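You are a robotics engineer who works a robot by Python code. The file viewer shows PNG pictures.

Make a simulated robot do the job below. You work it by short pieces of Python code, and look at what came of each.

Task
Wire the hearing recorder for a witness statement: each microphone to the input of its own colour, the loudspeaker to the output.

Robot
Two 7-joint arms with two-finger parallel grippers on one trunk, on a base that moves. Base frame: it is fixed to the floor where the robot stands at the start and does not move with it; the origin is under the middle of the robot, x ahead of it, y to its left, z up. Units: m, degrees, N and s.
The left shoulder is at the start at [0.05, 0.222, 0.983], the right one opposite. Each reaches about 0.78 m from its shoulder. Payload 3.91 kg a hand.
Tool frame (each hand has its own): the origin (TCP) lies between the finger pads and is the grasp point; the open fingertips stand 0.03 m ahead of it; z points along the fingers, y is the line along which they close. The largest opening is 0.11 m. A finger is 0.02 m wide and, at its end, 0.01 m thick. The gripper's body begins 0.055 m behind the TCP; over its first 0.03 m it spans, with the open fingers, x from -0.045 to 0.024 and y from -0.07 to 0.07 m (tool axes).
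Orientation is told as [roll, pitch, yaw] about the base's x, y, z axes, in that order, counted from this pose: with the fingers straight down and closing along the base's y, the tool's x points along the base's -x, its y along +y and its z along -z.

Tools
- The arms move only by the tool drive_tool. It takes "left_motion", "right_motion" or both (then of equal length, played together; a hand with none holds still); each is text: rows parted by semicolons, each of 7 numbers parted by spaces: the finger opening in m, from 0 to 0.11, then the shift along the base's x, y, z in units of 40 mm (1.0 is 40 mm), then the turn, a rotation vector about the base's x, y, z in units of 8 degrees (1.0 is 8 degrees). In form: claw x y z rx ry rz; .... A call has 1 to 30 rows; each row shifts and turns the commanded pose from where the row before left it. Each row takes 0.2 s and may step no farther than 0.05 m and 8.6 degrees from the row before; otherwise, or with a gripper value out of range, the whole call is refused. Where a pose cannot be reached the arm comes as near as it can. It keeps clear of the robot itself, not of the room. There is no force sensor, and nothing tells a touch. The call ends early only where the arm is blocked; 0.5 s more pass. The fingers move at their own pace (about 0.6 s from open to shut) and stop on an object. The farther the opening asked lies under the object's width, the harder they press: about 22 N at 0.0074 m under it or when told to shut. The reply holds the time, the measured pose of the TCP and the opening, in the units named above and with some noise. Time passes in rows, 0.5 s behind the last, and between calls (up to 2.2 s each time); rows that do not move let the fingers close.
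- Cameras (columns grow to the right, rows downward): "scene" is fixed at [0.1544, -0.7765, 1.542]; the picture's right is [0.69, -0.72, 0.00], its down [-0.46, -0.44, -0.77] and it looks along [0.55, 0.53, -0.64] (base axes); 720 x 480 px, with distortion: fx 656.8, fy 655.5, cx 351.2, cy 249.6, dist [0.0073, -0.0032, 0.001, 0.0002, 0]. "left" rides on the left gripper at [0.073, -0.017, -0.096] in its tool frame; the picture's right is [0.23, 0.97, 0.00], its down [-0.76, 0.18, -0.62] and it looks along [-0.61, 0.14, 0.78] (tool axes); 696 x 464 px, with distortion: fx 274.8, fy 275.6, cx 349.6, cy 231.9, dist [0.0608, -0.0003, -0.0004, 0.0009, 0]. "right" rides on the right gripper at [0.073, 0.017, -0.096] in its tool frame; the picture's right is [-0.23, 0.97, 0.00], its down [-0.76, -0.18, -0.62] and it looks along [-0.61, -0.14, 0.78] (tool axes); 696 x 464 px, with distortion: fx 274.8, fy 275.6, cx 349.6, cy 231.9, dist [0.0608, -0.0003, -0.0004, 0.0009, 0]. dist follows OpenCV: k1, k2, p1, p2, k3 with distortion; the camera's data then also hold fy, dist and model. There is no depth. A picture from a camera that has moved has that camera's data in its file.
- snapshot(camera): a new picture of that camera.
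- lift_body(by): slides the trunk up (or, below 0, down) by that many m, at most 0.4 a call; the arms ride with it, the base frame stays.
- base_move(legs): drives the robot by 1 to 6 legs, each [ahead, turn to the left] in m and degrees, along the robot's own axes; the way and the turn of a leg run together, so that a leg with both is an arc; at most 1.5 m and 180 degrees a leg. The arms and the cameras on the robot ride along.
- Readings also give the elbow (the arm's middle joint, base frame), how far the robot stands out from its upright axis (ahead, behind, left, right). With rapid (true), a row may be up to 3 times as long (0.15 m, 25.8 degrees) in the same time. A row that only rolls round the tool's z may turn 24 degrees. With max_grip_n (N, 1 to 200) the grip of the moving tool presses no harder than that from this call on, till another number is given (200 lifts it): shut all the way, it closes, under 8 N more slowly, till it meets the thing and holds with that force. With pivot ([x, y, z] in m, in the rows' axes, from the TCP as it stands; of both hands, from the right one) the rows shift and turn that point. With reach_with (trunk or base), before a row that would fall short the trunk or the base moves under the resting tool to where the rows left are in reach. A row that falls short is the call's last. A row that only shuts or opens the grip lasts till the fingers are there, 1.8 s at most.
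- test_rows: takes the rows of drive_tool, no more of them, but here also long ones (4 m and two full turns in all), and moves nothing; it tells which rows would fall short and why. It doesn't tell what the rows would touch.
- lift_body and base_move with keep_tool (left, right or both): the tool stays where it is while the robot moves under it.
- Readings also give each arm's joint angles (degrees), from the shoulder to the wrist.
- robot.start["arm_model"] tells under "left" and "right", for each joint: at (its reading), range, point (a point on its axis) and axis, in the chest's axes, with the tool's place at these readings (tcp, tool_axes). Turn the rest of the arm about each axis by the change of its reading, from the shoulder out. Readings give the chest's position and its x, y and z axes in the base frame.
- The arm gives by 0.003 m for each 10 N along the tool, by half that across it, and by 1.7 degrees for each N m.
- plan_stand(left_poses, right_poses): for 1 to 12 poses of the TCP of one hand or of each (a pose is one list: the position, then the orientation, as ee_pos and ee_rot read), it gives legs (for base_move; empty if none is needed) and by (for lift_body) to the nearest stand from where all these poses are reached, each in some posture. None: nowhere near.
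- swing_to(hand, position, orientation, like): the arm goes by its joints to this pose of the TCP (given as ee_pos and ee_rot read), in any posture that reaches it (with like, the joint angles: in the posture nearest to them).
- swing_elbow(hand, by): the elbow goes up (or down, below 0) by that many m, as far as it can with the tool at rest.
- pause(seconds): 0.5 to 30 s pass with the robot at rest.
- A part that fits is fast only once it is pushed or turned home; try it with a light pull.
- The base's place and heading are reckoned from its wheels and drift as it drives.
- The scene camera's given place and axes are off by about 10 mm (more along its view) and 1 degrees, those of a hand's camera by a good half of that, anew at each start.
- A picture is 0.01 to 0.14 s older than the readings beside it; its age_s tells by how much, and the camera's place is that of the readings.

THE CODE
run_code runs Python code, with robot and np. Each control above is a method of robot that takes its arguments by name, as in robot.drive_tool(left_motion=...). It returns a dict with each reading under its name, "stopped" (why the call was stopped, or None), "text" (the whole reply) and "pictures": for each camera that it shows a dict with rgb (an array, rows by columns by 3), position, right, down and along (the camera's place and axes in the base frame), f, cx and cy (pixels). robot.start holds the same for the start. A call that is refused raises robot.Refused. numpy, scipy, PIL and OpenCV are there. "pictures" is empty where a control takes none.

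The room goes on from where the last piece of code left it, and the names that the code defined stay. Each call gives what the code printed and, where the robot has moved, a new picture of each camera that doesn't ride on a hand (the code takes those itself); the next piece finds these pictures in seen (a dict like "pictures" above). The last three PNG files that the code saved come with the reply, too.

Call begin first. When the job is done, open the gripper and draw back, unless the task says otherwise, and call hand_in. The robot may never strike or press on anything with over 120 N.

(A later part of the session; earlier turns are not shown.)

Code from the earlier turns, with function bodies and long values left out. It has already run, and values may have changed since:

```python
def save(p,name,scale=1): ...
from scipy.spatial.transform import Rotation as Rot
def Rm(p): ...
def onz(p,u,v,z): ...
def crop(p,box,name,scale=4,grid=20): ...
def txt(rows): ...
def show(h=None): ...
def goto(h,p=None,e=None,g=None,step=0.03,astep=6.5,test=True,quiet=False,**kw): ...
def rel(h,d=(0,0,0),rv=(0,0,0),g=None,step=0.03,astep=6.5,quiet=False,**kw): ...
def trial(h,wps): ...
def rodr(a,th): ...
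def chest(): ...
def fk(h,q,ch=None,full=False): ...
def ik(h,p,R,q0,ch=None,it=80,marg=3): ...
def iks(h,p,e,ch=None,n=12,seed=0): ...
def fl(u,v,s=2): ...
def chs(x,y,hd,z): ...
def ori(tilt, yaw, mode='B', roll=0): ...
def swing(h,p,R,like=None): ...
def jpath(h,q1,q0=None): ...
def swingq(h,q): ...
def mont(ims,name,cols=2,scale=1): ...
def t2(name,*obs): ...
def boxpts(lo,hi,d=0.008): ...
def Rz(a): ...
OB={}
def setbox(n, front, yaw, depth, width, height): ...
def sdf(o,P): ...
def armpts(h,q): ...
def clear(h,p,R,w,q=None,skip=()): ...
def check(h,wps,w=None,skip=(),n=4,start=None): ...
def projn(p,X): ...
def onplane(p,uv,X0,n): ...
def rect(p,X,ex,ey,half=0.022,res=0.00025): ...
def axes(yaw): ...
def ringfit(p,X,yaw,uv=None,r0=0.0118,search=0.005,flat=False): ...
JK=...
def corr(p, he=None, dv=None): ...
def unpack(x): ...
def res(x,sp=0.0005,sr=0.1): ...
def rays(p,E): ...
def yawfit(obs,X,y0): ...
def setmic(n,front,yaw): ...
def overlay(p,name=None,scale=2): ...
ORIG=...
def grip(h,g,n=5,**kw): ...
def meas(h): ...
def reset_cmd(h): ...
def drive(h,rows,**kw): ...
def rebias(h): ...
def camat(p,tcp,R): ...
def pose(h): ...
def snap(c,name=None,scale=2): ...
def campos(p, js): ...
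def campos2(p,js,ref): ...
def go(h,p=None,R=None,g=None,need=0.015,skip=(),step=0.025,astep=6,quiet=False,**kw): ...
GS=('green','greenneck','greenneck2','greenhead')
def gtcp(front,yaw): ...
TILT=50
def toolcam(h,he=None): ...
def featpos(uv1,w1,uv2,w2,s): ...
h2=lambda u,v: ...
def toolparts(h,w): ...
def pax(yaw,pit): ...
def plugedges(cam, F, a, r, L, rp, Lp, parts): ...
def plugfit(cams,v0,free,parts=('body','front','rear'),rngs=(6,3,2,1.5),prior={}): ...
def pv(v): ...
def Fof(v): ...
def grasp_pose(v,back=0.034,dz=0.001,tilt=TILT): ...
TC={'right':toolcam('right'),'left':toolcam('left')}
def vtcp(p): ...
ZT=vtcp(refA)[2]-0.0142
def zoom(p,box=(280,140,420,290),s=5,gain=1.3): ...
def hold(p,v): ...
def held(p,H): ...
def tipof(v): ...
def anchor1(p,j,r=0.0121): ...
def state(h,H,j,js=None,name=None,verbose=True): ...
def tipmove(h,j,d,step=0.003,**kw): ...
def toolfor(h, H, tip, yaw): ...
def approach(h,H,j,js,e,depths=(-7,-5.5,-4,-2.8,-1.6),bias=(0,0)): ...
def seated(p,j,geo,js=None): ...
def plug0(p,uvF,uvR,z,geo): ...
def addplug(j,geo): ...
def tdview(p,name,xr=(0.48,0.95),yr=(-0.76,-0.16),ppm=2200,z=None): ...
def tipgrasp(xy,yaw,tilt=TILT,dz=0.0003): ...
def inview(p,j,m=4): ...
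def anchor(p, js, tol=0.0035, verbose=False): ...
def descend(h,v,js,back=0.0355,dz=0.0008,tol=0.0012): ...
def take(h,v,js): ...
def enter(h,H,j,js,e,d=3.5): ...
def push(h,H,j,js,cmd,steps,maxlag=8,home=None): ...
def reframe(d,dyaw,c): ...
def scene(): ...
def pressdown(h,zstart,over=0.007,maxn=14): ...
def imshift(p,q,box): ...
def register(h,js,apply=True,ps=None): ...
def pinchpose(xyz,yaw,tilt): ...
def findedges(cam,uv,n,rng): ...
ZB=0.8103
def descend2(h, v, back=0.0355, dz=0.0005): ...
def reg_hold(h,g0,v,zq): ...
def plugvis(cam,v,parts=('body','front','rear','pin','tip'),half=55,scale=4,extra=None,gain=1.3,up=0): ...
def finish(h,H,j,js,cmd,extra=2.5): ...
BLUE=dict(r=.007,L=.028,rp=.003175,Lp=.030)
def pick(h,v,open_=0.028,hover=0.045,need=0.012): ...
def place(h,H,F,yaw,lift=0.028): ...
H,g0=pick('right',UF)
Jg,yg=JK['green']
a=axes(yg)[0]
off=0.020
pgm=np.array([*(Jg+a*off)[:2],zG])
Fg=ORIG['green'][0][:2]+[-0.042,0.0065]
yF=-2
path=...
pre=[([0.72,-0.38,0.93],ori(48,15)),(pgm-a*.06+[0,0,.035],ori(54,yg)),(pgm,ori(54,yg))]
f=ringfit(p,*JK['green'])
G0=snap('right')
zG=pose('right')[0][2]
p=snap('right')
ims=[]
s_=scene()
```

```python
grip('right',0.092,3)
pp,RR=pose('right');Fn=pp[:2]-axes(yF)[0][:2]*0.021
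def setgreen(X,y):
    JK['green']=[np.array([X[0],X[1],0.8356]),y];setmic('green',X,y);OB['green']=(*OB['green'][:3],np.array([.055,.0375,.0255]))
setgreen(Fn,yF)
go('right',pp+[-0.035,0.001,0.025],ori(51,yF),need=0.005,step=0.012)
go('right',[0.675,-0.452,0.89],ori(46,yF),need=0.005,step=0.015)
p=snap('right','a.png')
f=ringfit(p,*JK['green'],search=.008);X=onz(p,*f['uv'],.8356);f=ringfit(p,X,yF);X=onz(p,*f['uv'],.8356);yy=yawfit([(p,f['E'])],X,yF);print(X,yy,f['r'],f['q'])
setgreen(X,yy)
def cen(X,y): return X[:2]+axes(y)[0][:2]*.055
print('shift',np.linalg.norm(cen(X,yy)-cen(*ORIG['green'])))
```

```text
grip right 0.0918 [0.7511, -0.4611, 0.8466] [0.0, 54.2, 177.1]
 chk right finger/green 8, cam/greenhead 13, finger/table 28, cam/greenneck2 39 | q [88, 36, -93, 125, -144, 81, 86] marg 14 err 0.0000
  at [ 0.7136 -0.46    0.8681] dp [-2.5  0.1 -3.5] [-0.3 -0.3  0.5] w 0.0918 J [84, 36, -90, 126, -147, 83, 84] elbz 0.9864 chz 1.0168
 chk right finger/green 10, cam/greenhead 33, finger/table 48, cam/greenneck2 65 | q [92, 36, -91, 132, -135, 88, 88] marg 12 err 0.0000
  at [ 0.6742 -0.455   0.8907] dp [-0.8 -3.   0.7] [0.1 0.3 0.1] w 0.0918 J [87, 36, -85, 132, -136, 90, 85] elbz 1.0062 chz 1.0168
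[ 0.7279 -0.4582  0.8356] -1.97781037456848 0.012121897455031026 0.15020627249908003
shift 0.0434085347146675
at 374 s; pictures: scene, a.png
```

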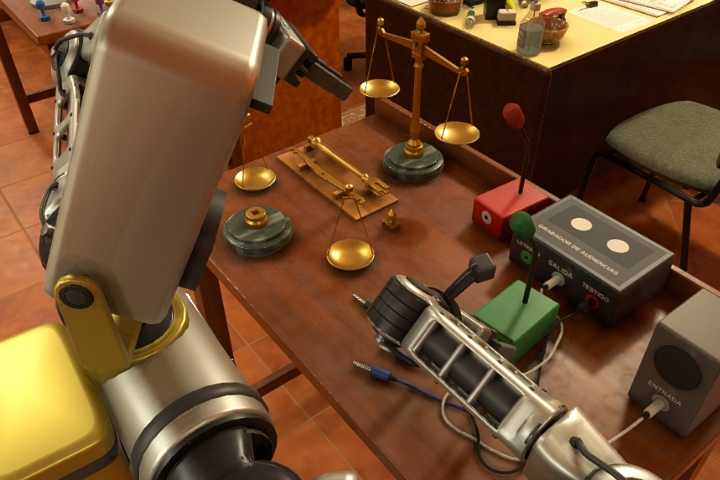

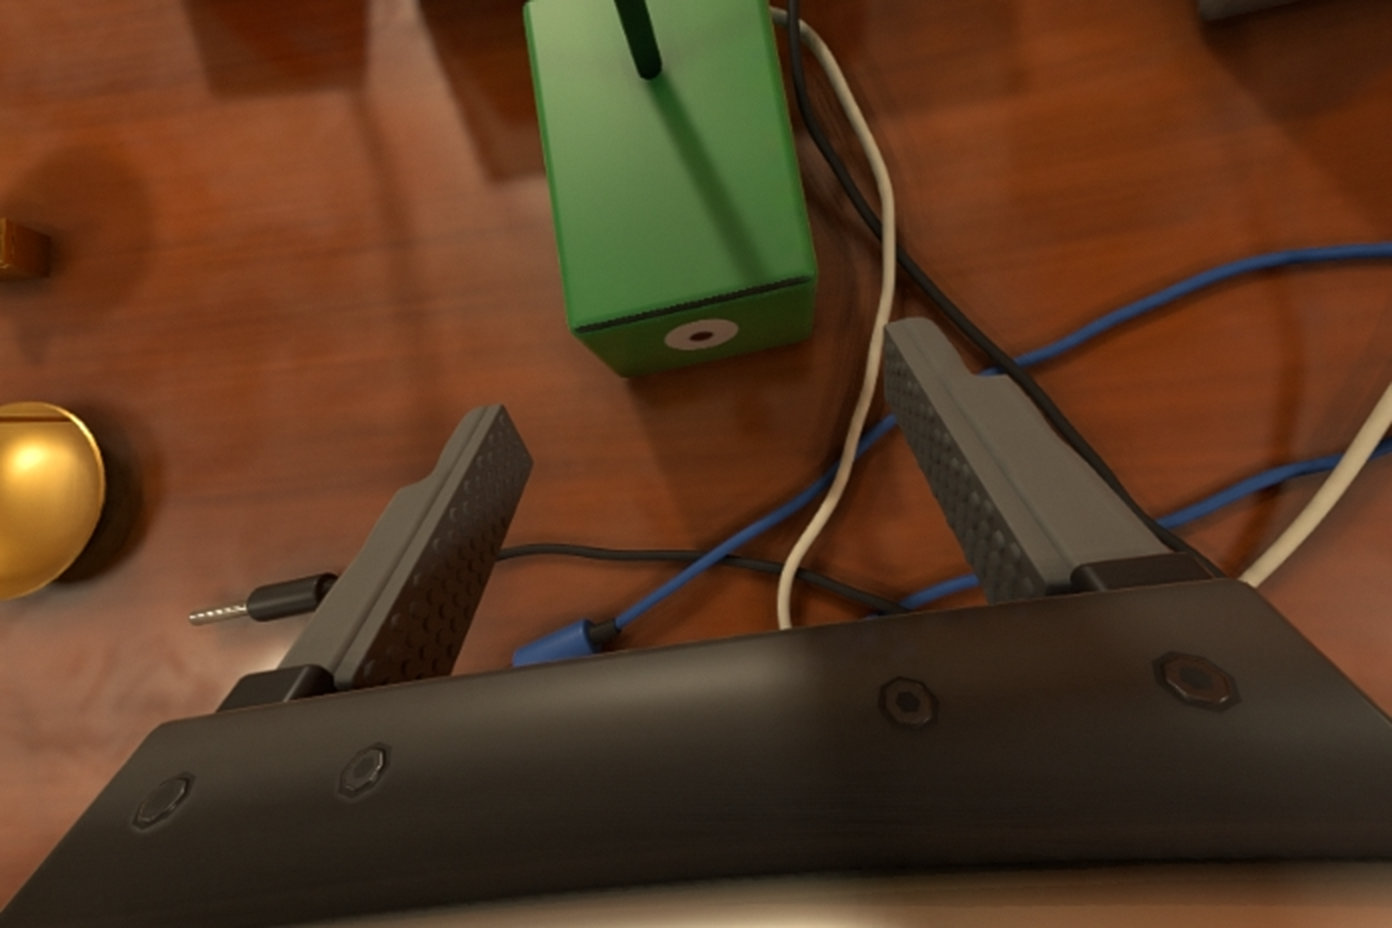

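```python
def toolfor2(h,H,tip,yaw,roll=0):
    # as toolfor, from an unrolled hand, then rolled about the plug axis (roll<0: hand leans left)
    tc=TC[h];Ft=tc['position']+Rm(tc)@H['F'];at=Rm(tc)@H['a'];R=ori(TILT,yaw);a=axes(yaw)[0]
    R=Rot.align_vectors([a],[R@at])[0].as_matrix()@R;R=Rot.from_rotvec(a*np.radians(roll)).as_matrix()@R
    return np.array(tip)-R@(Ft+at*H['geo']['Lp']),R
UF=dict(x=.631,y=-.364,z=ZB,yaw=104,pit=0,**BLUE)
up=([0.63,-0.41,0.90],ori(48,45))
for y_ in(104,97,90):
    c_=Fof(UF)-axes(104)[0]*.018;pg=c_-axes(y_)[0]*.0175;pg[2]=ZT+.0005
    check('right',[up,(pg+[0,0,.045],ori(50,y_)),(pg,ori(50,y_))],w=0.03,n=5)
j='letrado';a=axes(JK[j][1])[0]
for roll in(0,-20,-28):
    wps=[([0.64,-0.37,0.90],ori(50,45)),([0.69,-0.345,0.90],ori(50,0)),toolfor2('right',H,JK[j][0]-a*.05+[0,0.005,.02],JK[j][1],roll),toolfor2('right',H,JK[j][0]-a*.015,JK[j][1],roll),toolfor2('right',H,JK[j][0]+a*.031,JK[j][1],roll)]
    check('right',[up]+wps,w=0.012,n=7)
j='red';a=axes(JK[j][1])[0]
for roll in(0,15):
    check('right',[up,wps[0],([0.75,-0.31,0.90],ori(50,0)),toolfor2('right',H,JK[j][0]-a*.015,JK[j][1],roll),toolfor2('right',H,JK[j][0]+a*.045,JK[j][1],roll)],w=0.012,n=7)
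```

```text
chk right body/green -3, finger/table -1, body/greenhead 26, body/table 27, finger/green 39 | q [72, 39, -80, 100, -60, 65, -65] marg 7 err 0.0000
 chk right finger/table -1, body/green 8, body/table 27, body/greenhead 38, finger/green 39 | q [72, 42, -80, 105, -63, 59, -57] marg 7 err 0.0000
 chk right finger/table -1, body/green 21, body/table 27, finger/green 39, body/greenhead 50 | q [72, 45, -81, 110, -68, 52, -49] marg 7 err 0.0000
 chk right body/green 2, finger/rec 5, body/greenneck 5, arm/greenhead 8, finger/green 17, body/greenneck2 20, body/greenhead 22 | q [96, 5, -106, 76, -132, 62, 85] marg 7 err 0.0000
 chk right finger/rec 5, body/greenneck 18, body/green 19, finger/table 20, finger/green 22, arm/greenhead 27, body/table 28 | q [98, -5, -112, 67, -129, 72, 73] marg 7 err 0.0000
 chk right finger/rec 5, body/table 18, finger/table 18, finger/green 23, body/greenneck 24, body/green 26, arm/greenhead 36 | q [97, -9, -114, 62, -129, 75, 68] marg 7 err 0.0000
 chk right finger/red -9, body/hanger -1, arm/hanger 17, body/finial 22, finger/table 25, cam/redhead 34, arm/greenhead 38 | q [87, -22, -101, 23, -127, 57, 67] marg 1 err 0.0954
 chk right finger/red -9, finger/table 21, body/hanger 21, body/rec 27, body/table 34, body/finial 39, finger/green 40 | q [89, -17, -102, 40, -127, 50, 84] marg 6 err 0.0000
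at 374 s; pictures: none, as the robot has not moved
```

```python
grip('right',0.03,4)
go('right',*up,need=0.012)
yh=92;c_=Fof(UF)-axes(104)[0]*.019;pg=c_-axes(yh)[0]*.0165;pg[2]=ZT+.0005
go('right',pg+[0,0,.045],ori(50,yh),need=.012)
p=snap('right');UF=plugfit([p],UF,['x','y','yaw'],parts=('body','front'),rngs=(7,4,2,1.5));print(pv(UF))
c_=Fof(UF)-axes(UF['yaw'])[0]*.019;pg=c_-axes(yh)[0]*.0165;pg[2]=ZT+.0005
go('right',pg+[0,0,.012],ori(50,yh),need=.008,step=.012)
p=snap('right','a.png');UF=plugfit([p],UF,['x','y','yaw'],parts=('body','front'),rngs=(7,4,2,1.5));print(pv(UF),vtcp(p),p['tcp'])
```

```text
grip right 0.03 [0.6746, -0.4538, 0.8898] [-0.1, 45.7, 178.0]
 chk right finger/green 38, cam/greenhead 53, finger/table 63, cam/greenneck2 89 | q [89, 50, -86, 136, -116, 52, 39] marg 7 err 0.0000
  at [ 0.6311 -0.4078  0.901 ] dp [1.1 2.2 1. ] [ 0.2  0.  -0.3] w 0.03 J [87, 50, -84, 136, -116, 54, 39] elbz 1.0041 chz 1.0139
 chk right body/green 28, finger/table 44, body/greenhead 46, cam/greenhead 51 | q [77, 45, -78, 110, -63, 58, -47] marg 11 err 0.0000
  at [ 0.6371 -0.4005  0.8705] dp [ 0.9 -1.6 -1.4] [ 0.1 -0.2  0.3] w 0.03 J [78, 45, -80, 110, -62, 57, -48] elbz 0.9713 chz 1.0167
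x=630.10 y=-366.09 z=810.30 yaw=102.95 pit=0.00 r=7.00 L=28.00 rp=3.17 Lp=30.00 rms=0.18
 chk right finger/table 11, body/green 19, body/table 39, body/greenhead 56 | q [74, 45, -81, 110, -65, 55, -51] marg 34 err 0.0000
  at [ 0.6355 -0.4018  0.8387] dp [ 0.6 -0.7 -0.2] [-0.2  0.2 -0.4] w 0.03 J [74, 45, -81, 110, -65, 55, -50] elbz 0.9572 chz 1.0168
x=628.62 y=-368.22 z=810.30 yaw=103.18 pit=0.00 r=7.00 L=28.00 rp=3.17 Lp=30.00 rms=0.20 [ 0.6339 -0.4033  0.8388] [ 0.6355 -0.4018  0.8387]
at 381 s; pictures: scene, a.png
```

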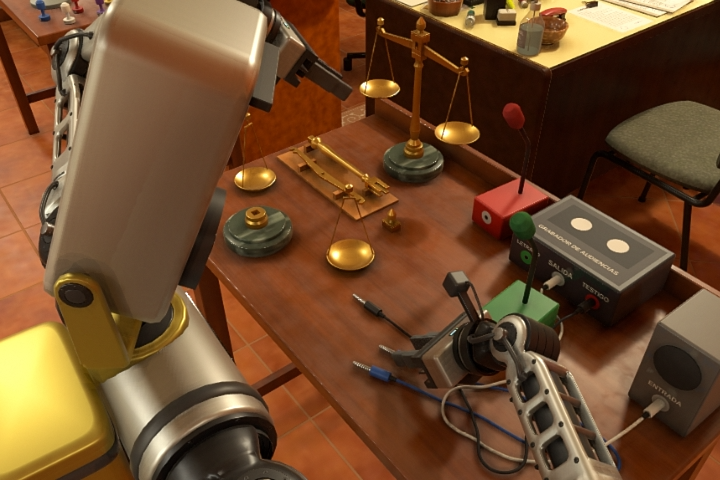

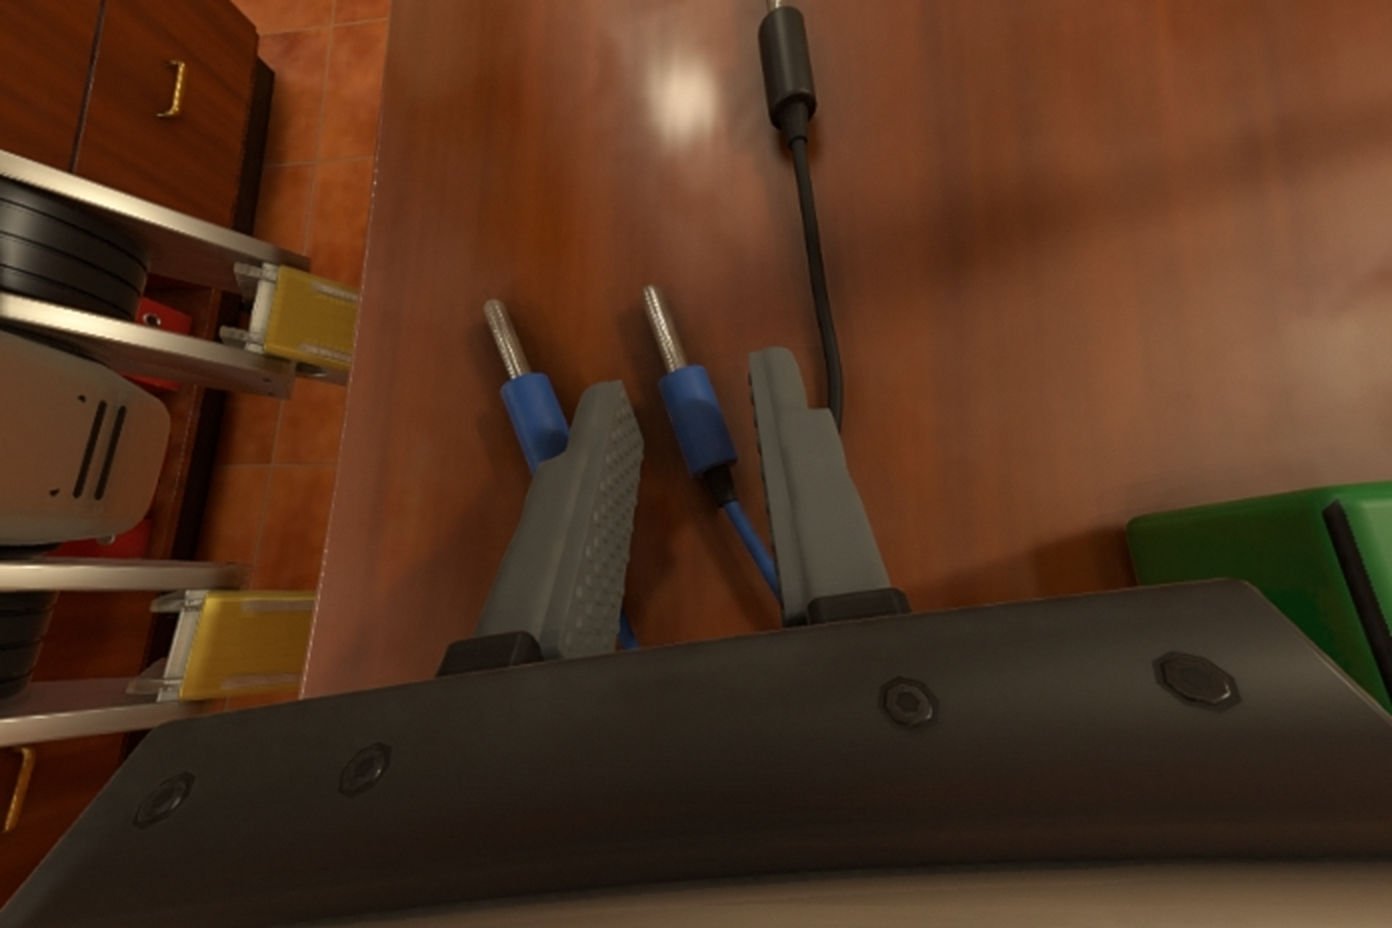

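```python
c_=Fof(UF)-axes(UF['yaw'])[0]*.019;pg=c_-axes(yh)[0]*.0168;pg[2]=ZT+.0005
d=pg-vtcp(p);rel('right',d,step=.003,quiet=True)
p=snap('right');zq=np.mean([vtcp(p)[2],p['tcp'][2],pg[2]]);print(vtcp(p),p['tcp'],pg)
grip('right',0.021,2);grip('right',0.0,6);g0=snap('right')
F_=c_+axes(yh)[0]*.019
v=dict(UF,x=F_[0],y=F_[1],yaw=yh)
H=reg_hold('right',g0,v,zq)
rel('right',(0,0,0.03),step=0.008,quiet=True)
g1=snap('right');mont([plugvis(g0,held(g0,H),half=75,gain=1.8),plugvis(g1,held(g1,H),half=75,gain=1.8)],'a.png')
```

```text
[ 0.6347 -0.4021  0.8271] [ 0.6343 -0.4026  0.826 ] [ 0.6335 -0.4035  0.8269]
  grip right 0.0207 [0.6343, -0.4027, 0.826] [-0.2, 49.8, -88.6]
  grip right 0.0117 [0.6343, -0.4027, 0.826] [-0.2, 49.8, -88.6]
x=633.68 y=-366.08 z=810.30 yaw=91.55 pit=0.00 r=7.00 L=28.00 rp=3.17 Lp=30.00 rms=0.10 in tool [0.0108 0.0003 0.0382] [0.6453 0.0006 0.7639]
at 386 s; pictures: scene, a.png
```

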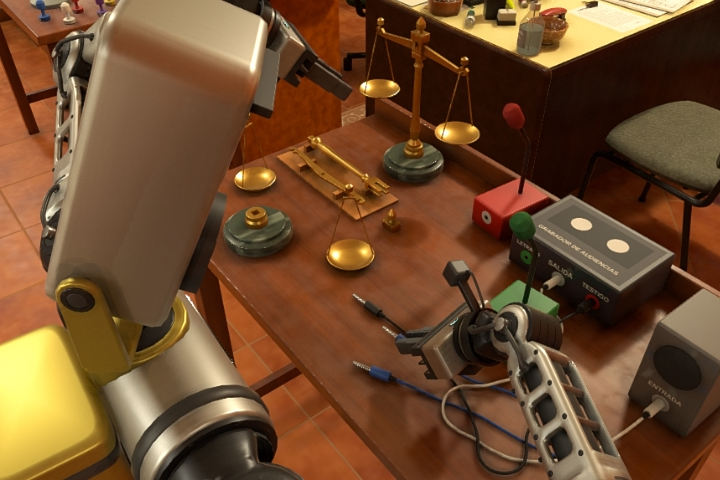

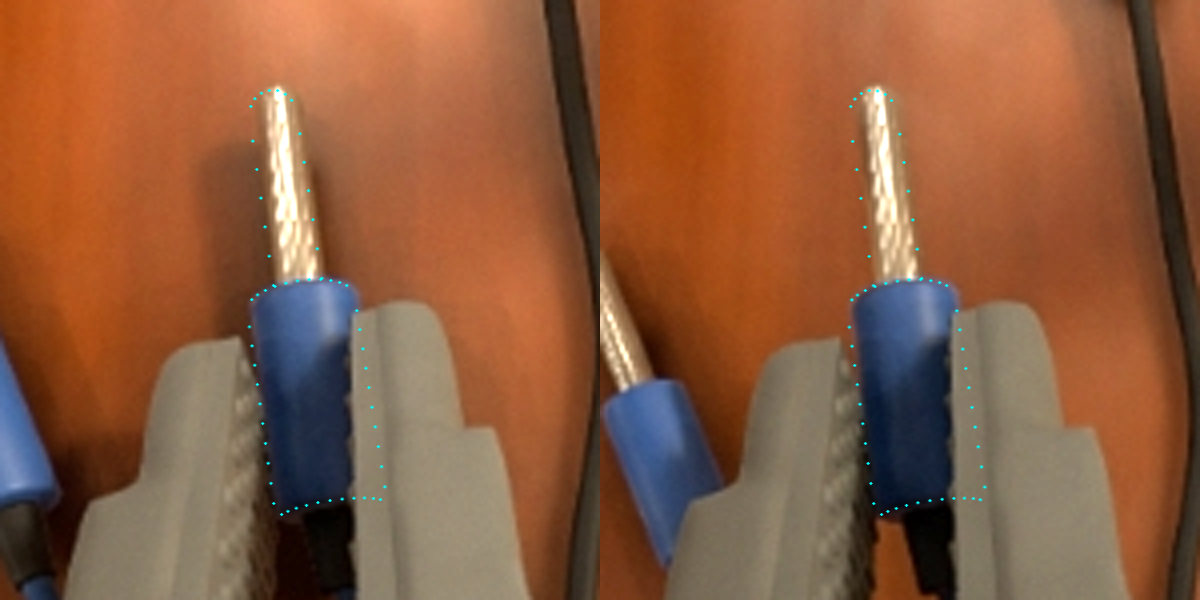

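```python
def tweak(h,H,y=0.0002,up=0.0007):
    tc=TC[h];H=dict(H);H['F']=H['F']*(1-up/0.135);Ft=tc['position']+Rm(tc)@H['F'];Ft[1]=y;H['F']=Rm(tc).T@(Ft-tc['position'])
    at=Rm(tc)@H['a'];at[1]=0.002;H['a']=Rm(tc).T@at/np.linalg.norm(at);return H
H=tweak('right',H)
j='letrado';a,ex,ez=axes(JK[j][1]);RL=-24
wps=[([0.645,-0.36,0.87],ori(50,70)),([0.675,-0.335,0.87],ori(50,30)),([0.72,-0.335,0.868],ori(50,0,roll=-10)),toolfor2('right',H,JK[j][0]-a*.05+[0,0.012,.008],JK[j][1],RL),toolfor2('right',H,JK[j][0]-a*.015,JK[j][1],RL)]
check('right',wps,n=7)
for wp in wps[:3]: go('right',*wp,step=0.012,astep=5)
s_=scene();p=snap('right','a.png')
```

```text
chk right finger/table 18, body/table 21, body/green 23, finger/green 23, body/greenneck 41, finger/plug_salida 46, body/greenneck2 47 | q [101, -4, -114, 79, -129, 80, 79] marg 17 err 0.0000
 chk right body/green 28, finger/table 34, body/greenhead 58, cam/greenhead 60 | q [85, 42, -88, 121, -92, 41, -3] marg 23 err 0.0000
  at [ 0.6448 -0.3598  0.8693] dp [-0.2  0.2 -0.7] [ 0.2 -0.3  0.4] w 0.0117 J [85, 42, -89, 121, -91, 39, -4] elbz 0.9941 chz 1.0123
 chk right finger/table 42, body/green 50, body/table 69, cam/greenhead 72 | q [81, 26, -86, 126, -141, 70, 65] marg 17 err 0.0000
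  at [ 0.6757 -0.3347  0.8704] dp [0.7 0.3 0.4] [ 0.2  0.1 -0.5] w 0.0117 J [80, 26, -86, 126, -142, 70, 65] elbz 0.9717 chz 1.018
 chk right finger/table 38, body/table 56, finger/green 64, body/hanger 74 | q [94, 6, -99, 109, -139, 92, 90] marg 20 err 0.0000
  at [ 0.7186 -0.3342  0.8703] dp [-1.4  0.8  2.3] [-0.2  0.3  0.2] w 0.0117 J [88, 7, -92, 110, -142, 96, 85] elbz 0.9999 chz 1.0106
at 391 s; pictures: scene, a.png
```

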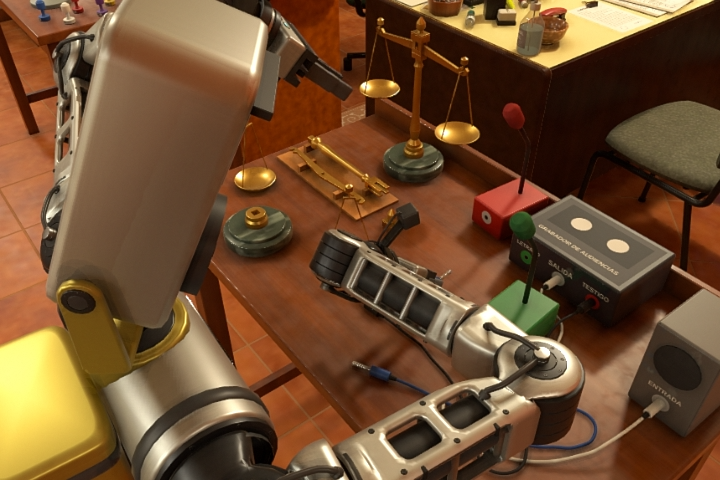

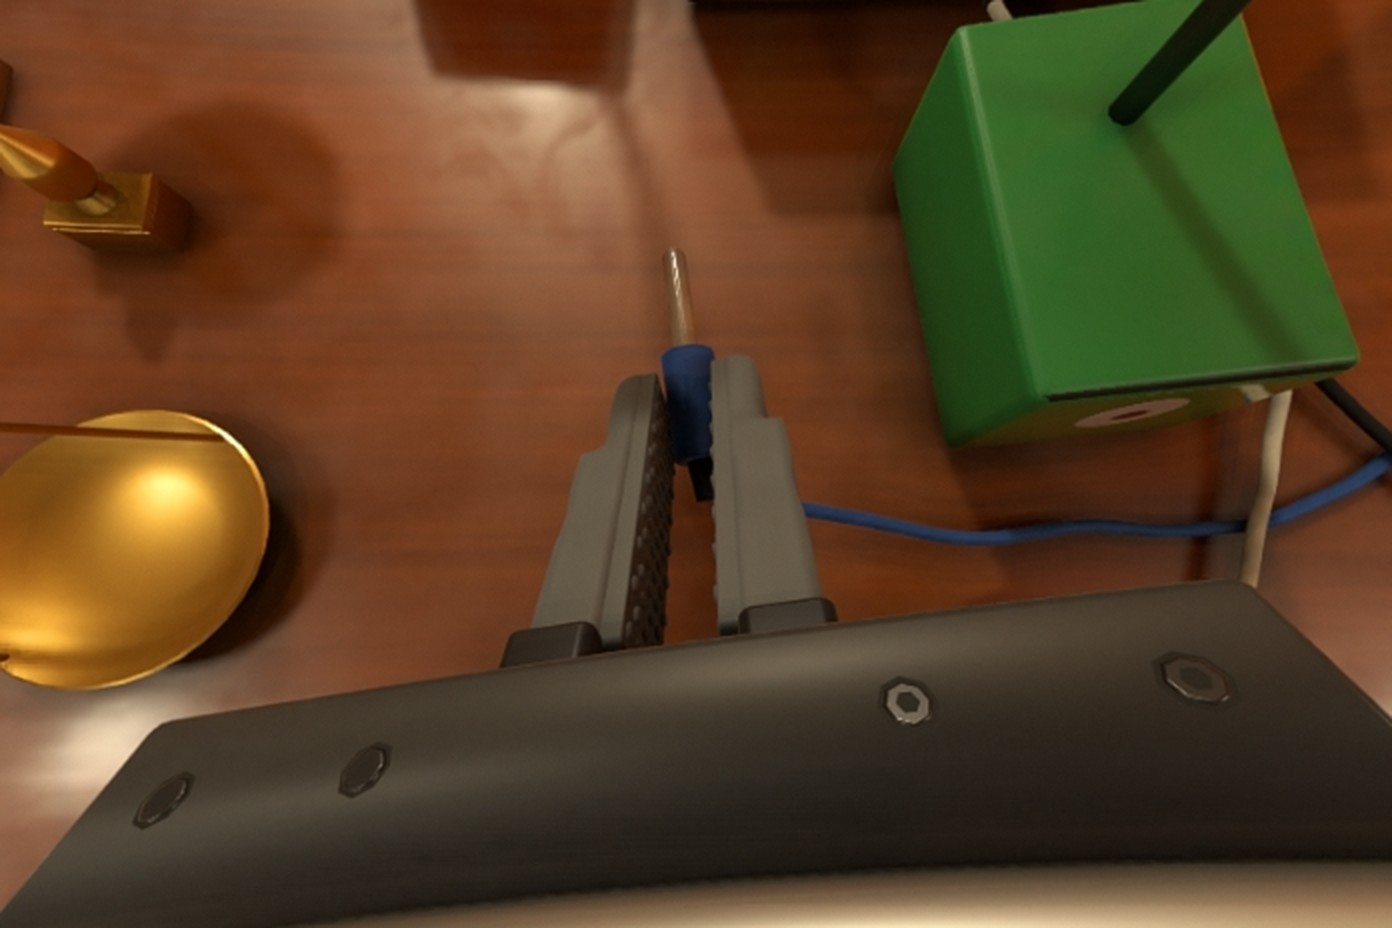

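```python
go('right',*wps[3],step=0.012,astep=4)
go('right',*wps[4],step=0.008,need=0.012)
jsL=('letrado','red')
e,v,q,im=state('right',H,j,jsL,'b.png');save(q,'a.png',2);print(q['used'])
check('right',[toolfor2('right',H,JK[j][0]+a*.032,JK[j][1],RL)],n=6)
```

```text
chk right finger/table 26, body/table 29, body/green 37, finger/green 38 | q [101, -3, -110, 86, -129, 87, 82] marg 20 err 0.0000
  at [ 0.798  -0.3612  0.855 ] dp [ 0.6 -1.5 -2.7] [ 0.1 -0.1  0.4] w 0.0117 J [90, 0, -98, 86, -142, 95, 73] elbz 1.0085 chz 1.0106
 chk right finger/table 18, body/table 21, body/green 23, finger/green 23 | q [94, -1, -105, 79, -137, 86, 73] marg 22 err 0.0000
  at [ 0.8329 -0.3723  0.8488] dp [ 0.8  4.1 -0.9] [ 0.2  0.1 -0. ] w 0.0117 J [89, -1, -98, 78, -142, 89, 69] elbz 1.0047 chz 1.0106
tip: depth -14.31 right -0.19 up -0.62 | yaw -0.1 pit -0.1 | slip fwd -0.13 right -0.13 | vis-meas [ 1.7 -1.3  0.1] w 0.0117
['letrado']
 chk right finger/rec 4, finger/table 17, body/green 21, body/greenneck 21, body/table 21, finger/green 26 | q [94, -5, -106, 64, -135, 77, 67] marg 18 err 0.0000
at 395 s; pictures: scene, b.png, a.png
```

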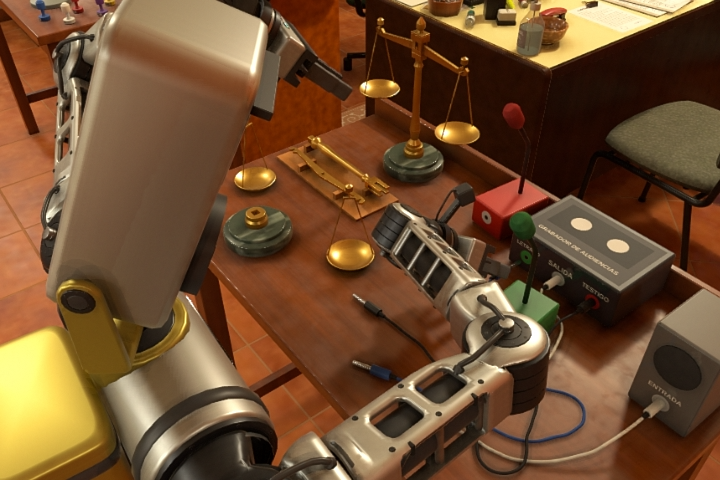

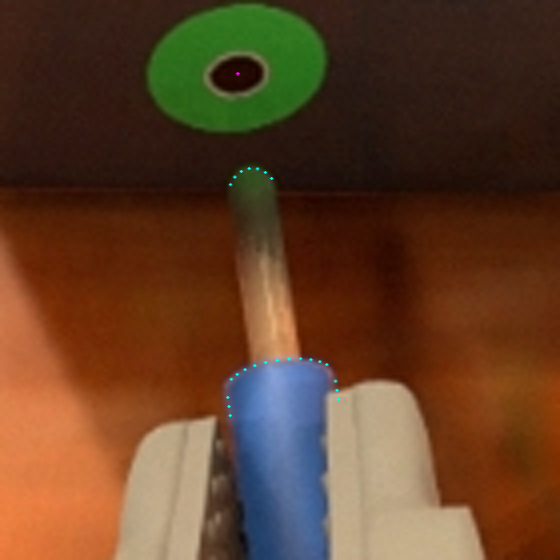

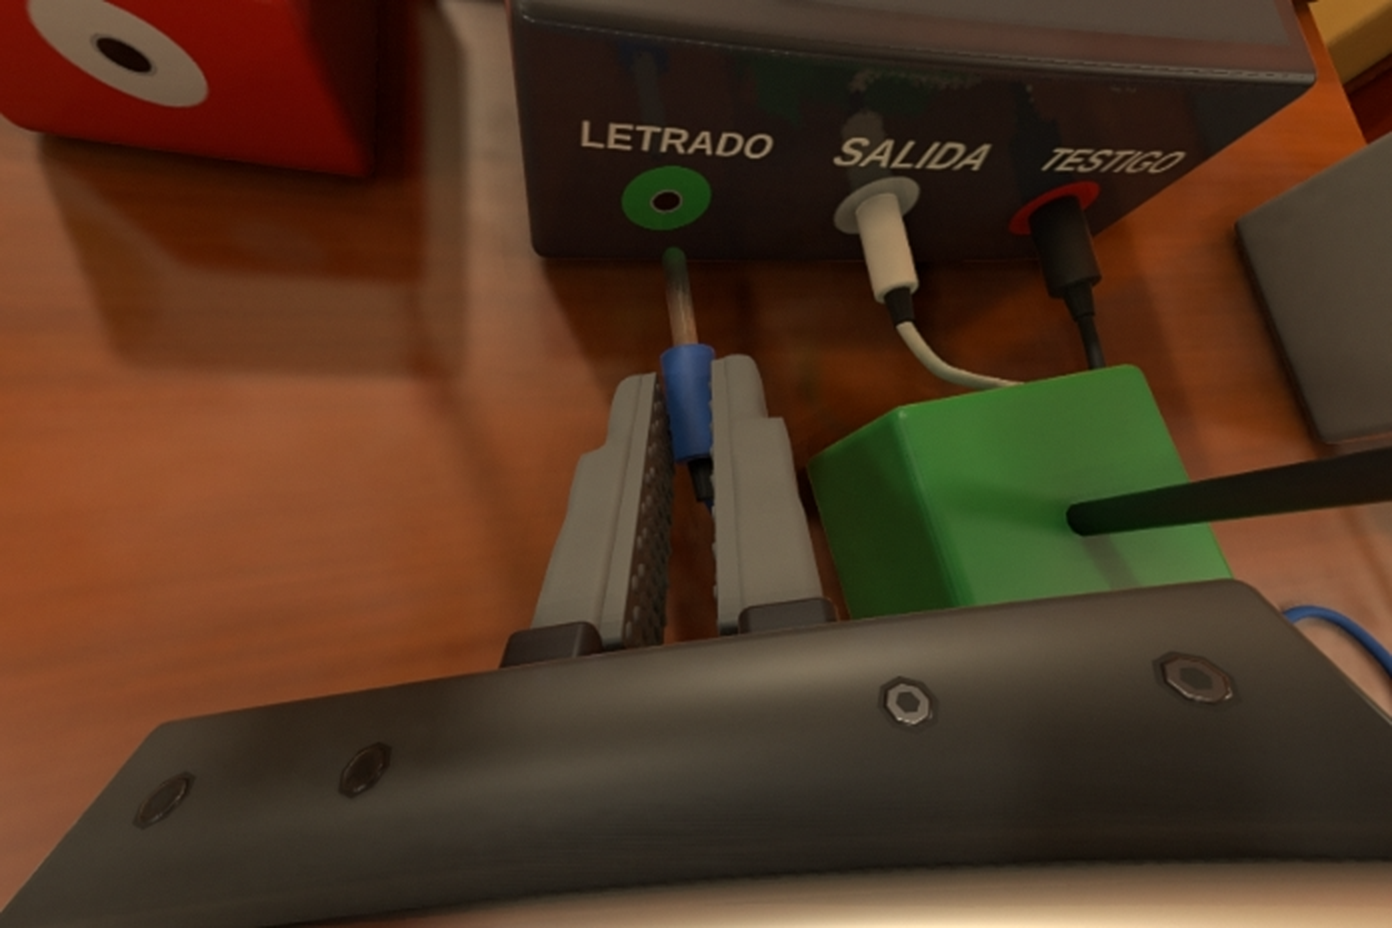

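```python
e,ims=approach('right',H,j,jsL,e)
e,im=enter('right',H,j,jsL,e,d=4);ims.append(im);cmd=-1.6+4
if e[0]>0.8:
    tipmove('right',j,(3,0,0),step=0.0015);cmd+=3;e,v,q,im=state('right',H,j,jsL);ims.append(im)
mont(ims[-3:],'a.png',3,0.8);print(q['used'])
```

```text
tip: depth -6.79 right 1.67 up 1.35 | yaw -0.1 pit -0.0 | slip fwd -0.18 right -0.13 | vis-meas [-0.2 -2.9 -0.9] w 0.0117
tip: depth -5.04 right 0.58 up 0.57 | yaw -0.1 pit -0.1 | slip fwd -0.22 right -0.65 | vis-meas [ 0.4 -1.8 -0.1] w 0.0117
tip: depth -3.85 right 0.81 up -0.45 | yaw -0.1 pit -0.0 | slip fwd -0.24 right -0.64 | vis-meas [ 0.4 -2.8 -0.5] w 0.0117
tip: depth -3.56 right -0.01 up -0.55 | yaw -0.1 pit -0.1 | slip fwd -0.16 right -0.16 | vis-meas [-1.  -2.2 -0.5] w 0.0117
tip: depth -1.58 right 0.28 up 0.18 | yaw -0.2 pit -0.0 | slip fwd -0.19 right -0.10 | vis-meas [-0.5 -2.5 -0.4] w 0.0117
tip: depth 1.69 right -1.25 up 0.54 | yaw -0.1 pit -0.1 | slip fwd -0.16 right -0.10 | vis-meas [-0.8 -1.5 -0.8] w 0.0117
tip: depth 4.61 right -0.20 up 0.12 | yaw -0.3 pit -0.0 | slip fwd -0.11 right -0.09 | vis-meas [-0.3 -2.4  0.1] w 0.0117
['letrado', 'red']
at 400 s; pictures: scene, a.png
```

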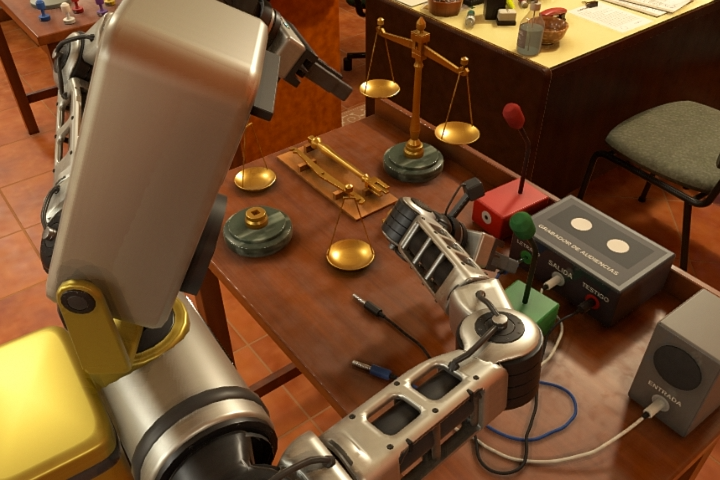

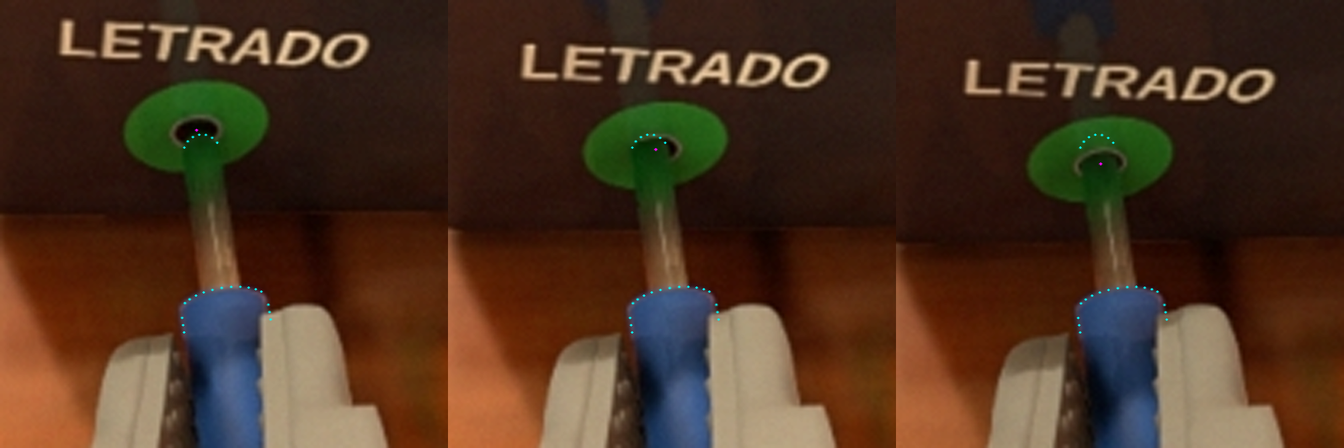

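```python
print(j,jsL,cmd,RL,pose('right'))
p=snap('right','r.png')
```

```text
letrado ('letrado', 'red') 5.4 -24 (array([ 0.8518, -0.3768,  0.85  ]), array([[ 0.6826, -0.1295,  0.7193],
       [ 0.2152, -0.9049, -0.3671],
       [ 0.6984,  0.4054, -0.5898]]))
at 400 s; pictures: r.png
```

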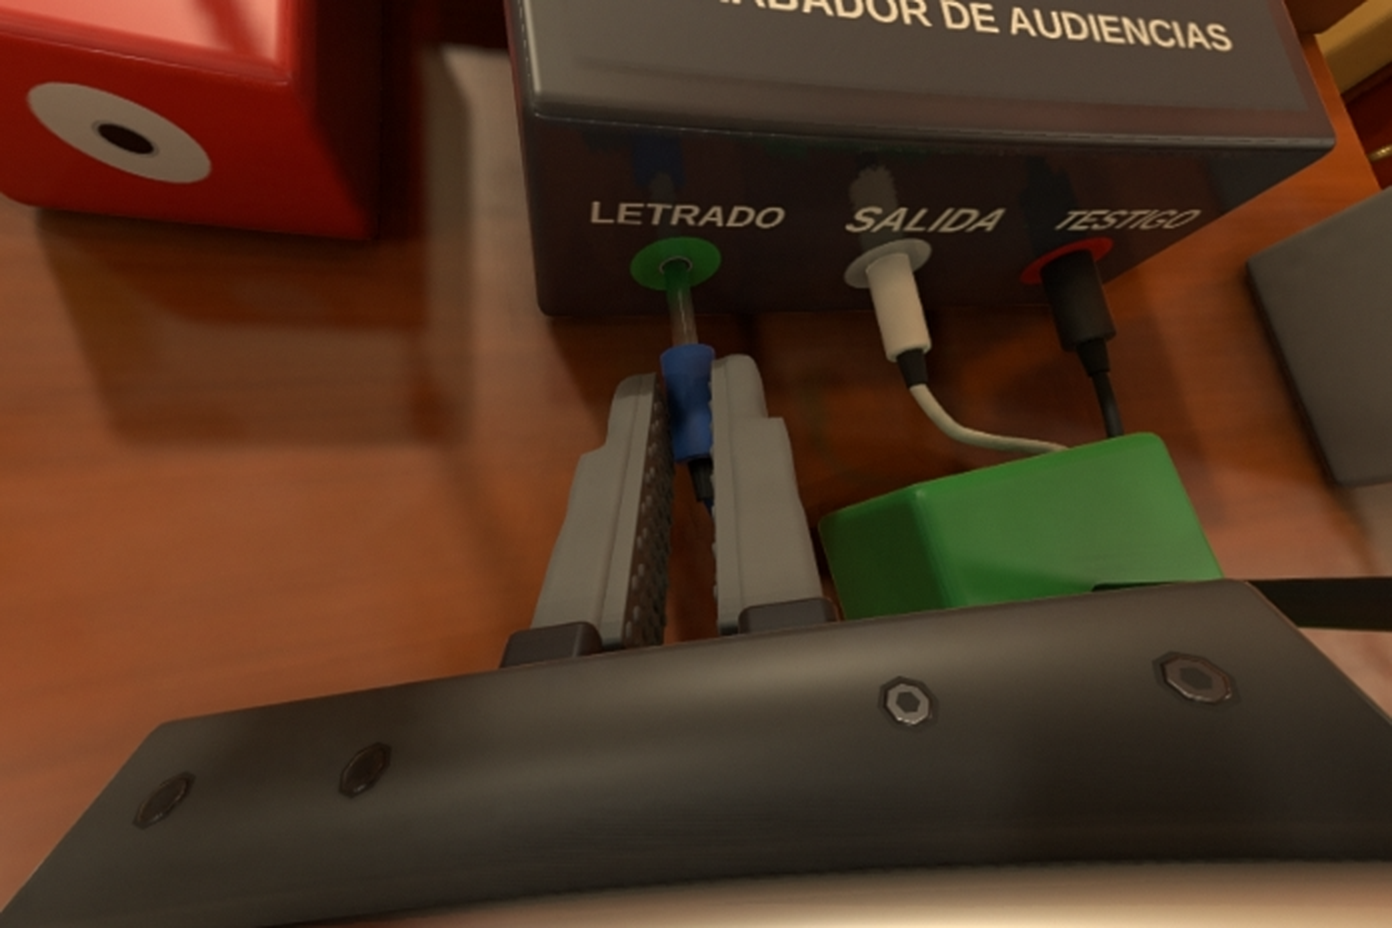

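```python
anchor.__defaults__=(0.005,False)
cmd,e=push('right',H,j,jsL,cmd,[5,5,4,3,2,2,2,2,2,1.5,1.5,1.5],maxlag=8)
```

```text
cmd 10.4 tip: depth 10.26 right -0.09 up 0.23 | yaw -0.5 pit 0.2 | slip fwd -0.12 right -0.10 | vis-meas [-0.3 -2.1  0.6] w 0.0117
     device slid 0.03 (q 0.09 r 12.15) ['letrado', 'red']
cmd 15.4 tip: depth 15.14 right -0.05 up 0.22 | yaw -0.5 pit -0.0 | slip fwd -0.02 right 0.00 | vis-meas [ 0.7 -3.  -0.4] w 0.0117
     device slid 0.12 (q 0.09 r 12.12) ['letrado', 'red']
cmd 19.4 tip: depth 17.71 right -0.05 up 0.13 | yaw -0.5 pit -0.2 | slip fwd -0.10 right -0.05 | vis-meas [ 0.6 -1.9 -0.1] w 0.0117
     device slid 0.09 (q 0.09 r 12.12) ['letrado', 'red']
cmd 22.4 tip: depth 18.71 right -0.09 up 0.15 | yaw -0.6 pit -0.4 | slip fwd -0.09 right -0.08 | vis-meas [ 1.2 -1.8  0.4] w 0.0117
     device slid 0.15 (q 0.10 r 12.12) ['letrado', 'red']
cmd 24.4 tip: depth 19.35 right -0.09 up 0.22 | yaw -0.5 pit -0.5 | slip fwd -0.04 right -0.04 | vis-meas [ 0.6 -2.  -0.5] w 0.0117
     device slid 0.17 (q 0.11 r 12.09) ['letrado', 'red']
cmd 26.4 tip: depth 21.80 right -0.08 up 0.11 | yaw -0.7 pit -0.5 | slip fwd -0.04 right -0.01 | vis-meas [ 0.2 -2.3  0.9] w 0.0117
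     device slid 0.04 (q 0.08 r 12.14) ['letrado', 'red']
cmd 28.4 tip: depth 24.40 right -0.05 up 0.24 | yaw -0.7 pit -0.5 | slip fwd -0.05 right -0.16 | vis-meas [ 0.2 -1.  -0.6] w 0.0117
     device slid 0.16 (q 0.13 r 12.13) ['letrado', 'red']
cmd 30.4 tip: depth 26.71 right -0.00 up 0.17 | yaw -0.7 pit -0.5 | slip fwd -0.04 right -0.16 | vis-meas [ 0.3 -1.3  0.4] w 0.0117
     device slid 0.16 (q 0.12 r 12.03) ['letrado', 'red']
cmd 32.4 tip: depth 28.32 right 0.04 up 0.16 | yaw -0.7 pit -0.4 | slip fwd -0.12 right -0.13 | vis-meas [ 0.1 -1.9 -1.4] w 0.0117
     device slid 0.16 (q 0.16 r 11.99) ['letrado', 'red']
cmd 33.9 tip: depth 29.79 right 0.01 up 0.23 | yaw -0.8 pit -0.4 | slip fwd -0.09 right -0.21 | vis-meas [ 0.1 -1.9 -0.3] w 0.0117
     device slid 2.61 (q 2.41 r 10.81) ['letrado', 'red']
at 409 s; pictures: scene, a.png
```

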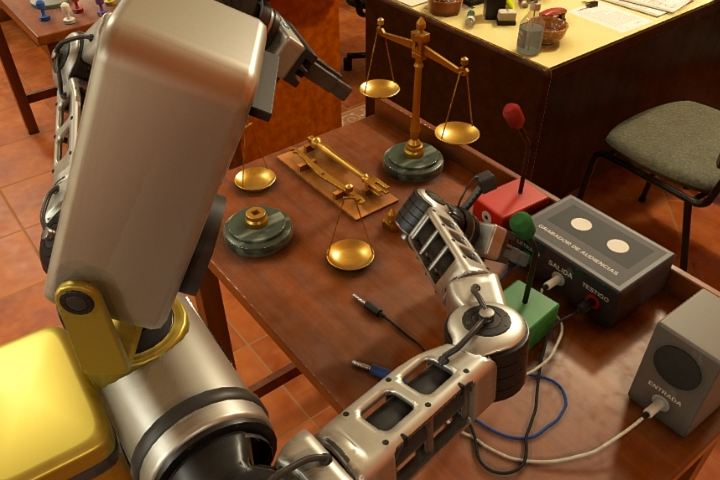

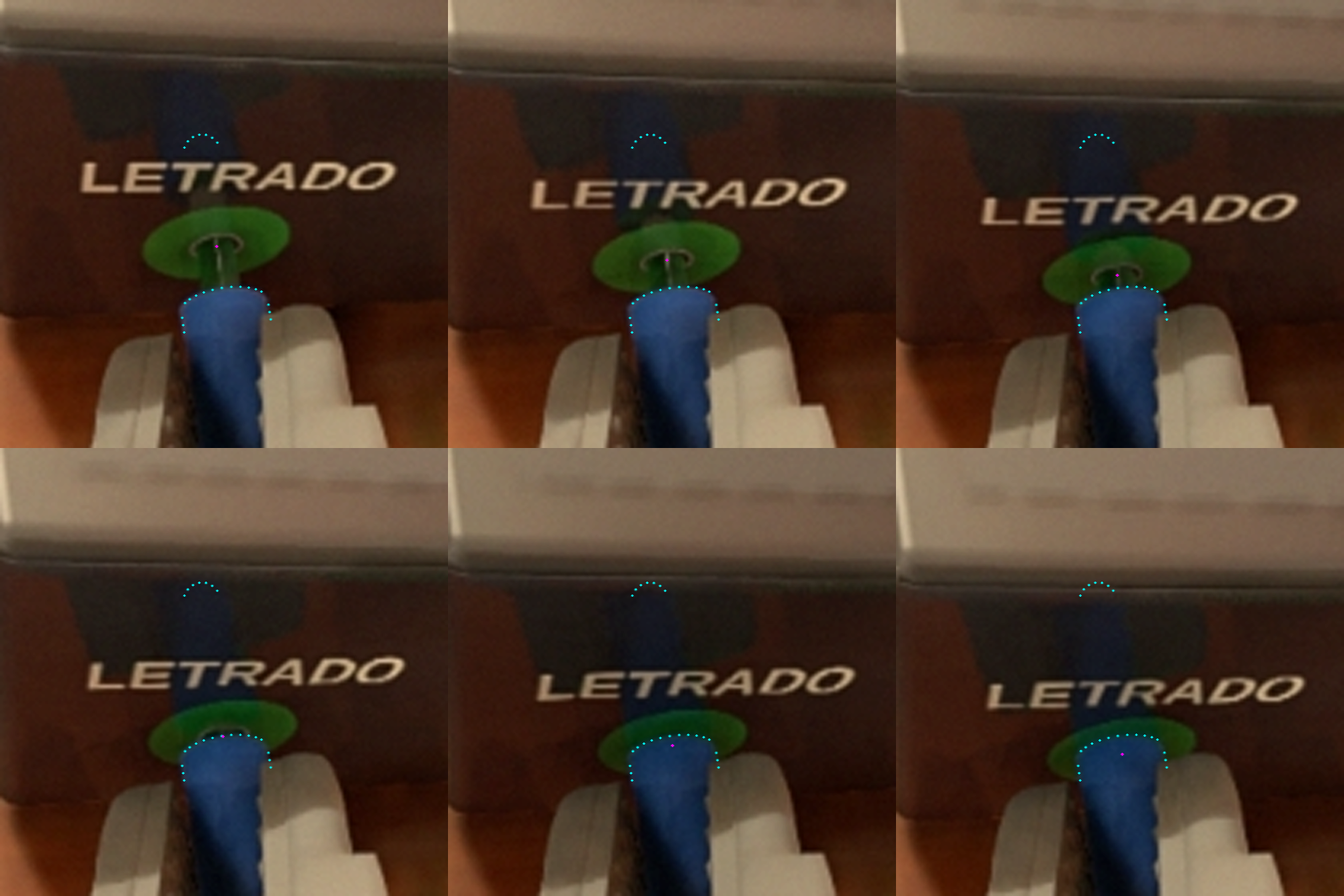

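```python
e,home=finish('right',H,j,jsL,cmd)
p=snap('right','r.png')
```

```text
cmd 36.4 tip: depth 29.95 right 0.05 up 0.01 | yaw -0.8 pit -0.5 | slip fwd -0.15 right -0.16 | vis-meas [-0.6 -1.9 -0.9] w 0.0117
cmd 30.0 tip: depth 29.95 right -0.05 up 0.33 | yaw -0.5 pit -0.1 | slip fwd -0.09 right -0.15 | vis-meas [-0.4 -1.8 -0.3] w 0.0117
cmd 28.0 tip: depth 29.81 right 0.04 up 0.55 | yaw -0.3 pit 0.2 | slip fwd -0.13 right -0.13 | vis-meas [ 0.  -1.9  1.2] w 0.0117
cmd 30.0 tip: depth 29.85 right -0.02 up 0.20 | yaw -0.5 pit 0.1 | slip fwd -0.04 right -0.17 | vis-meas [ 0.1 -1.7 -0.7] w 0.0117
at 412 s; pictures: scene, r.png
```

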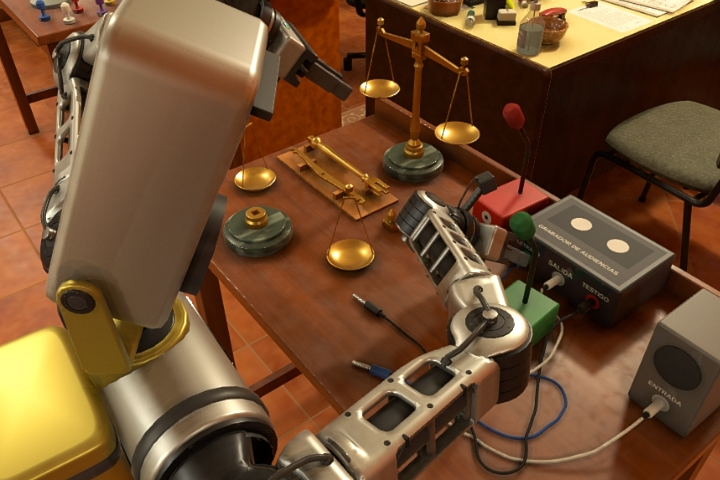

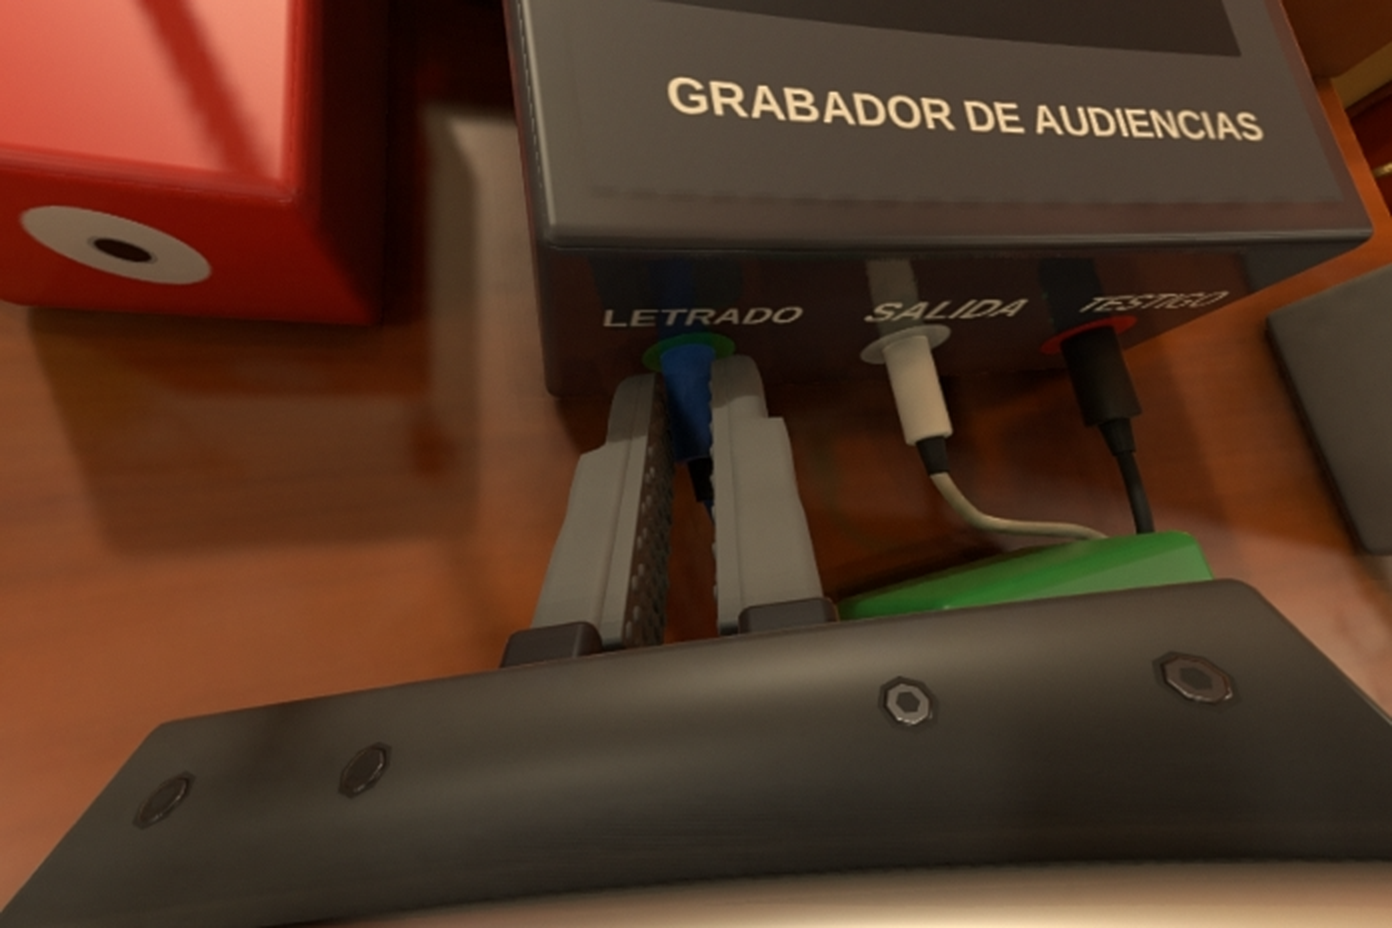

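```python
p0,R0=pose('right')
z=R0[:,2]
check('right',[(p0-z*0.035,R0),(p0-z*0.035+[-0.01,0.01,0.03],R0),(p0+[-0.05,0.05,0.09],R0)],w=0.028,n=6)
grip('right',0.026,3)
p=snap('right','r.png')
```

```text
chk right finger/rec 19, finger/table 25, finger/green 30, body/table 32, body/green 34, body/greenneck 35 | q [108, -10, -104, 71, -121, 87, 70] marg 13 err 0.0000
  grip right 0.0259 [0.8773, -0.377, 0.8505] [34.5, 44.2, -162.4]
at 413 s; pictures: scene, r.png
```

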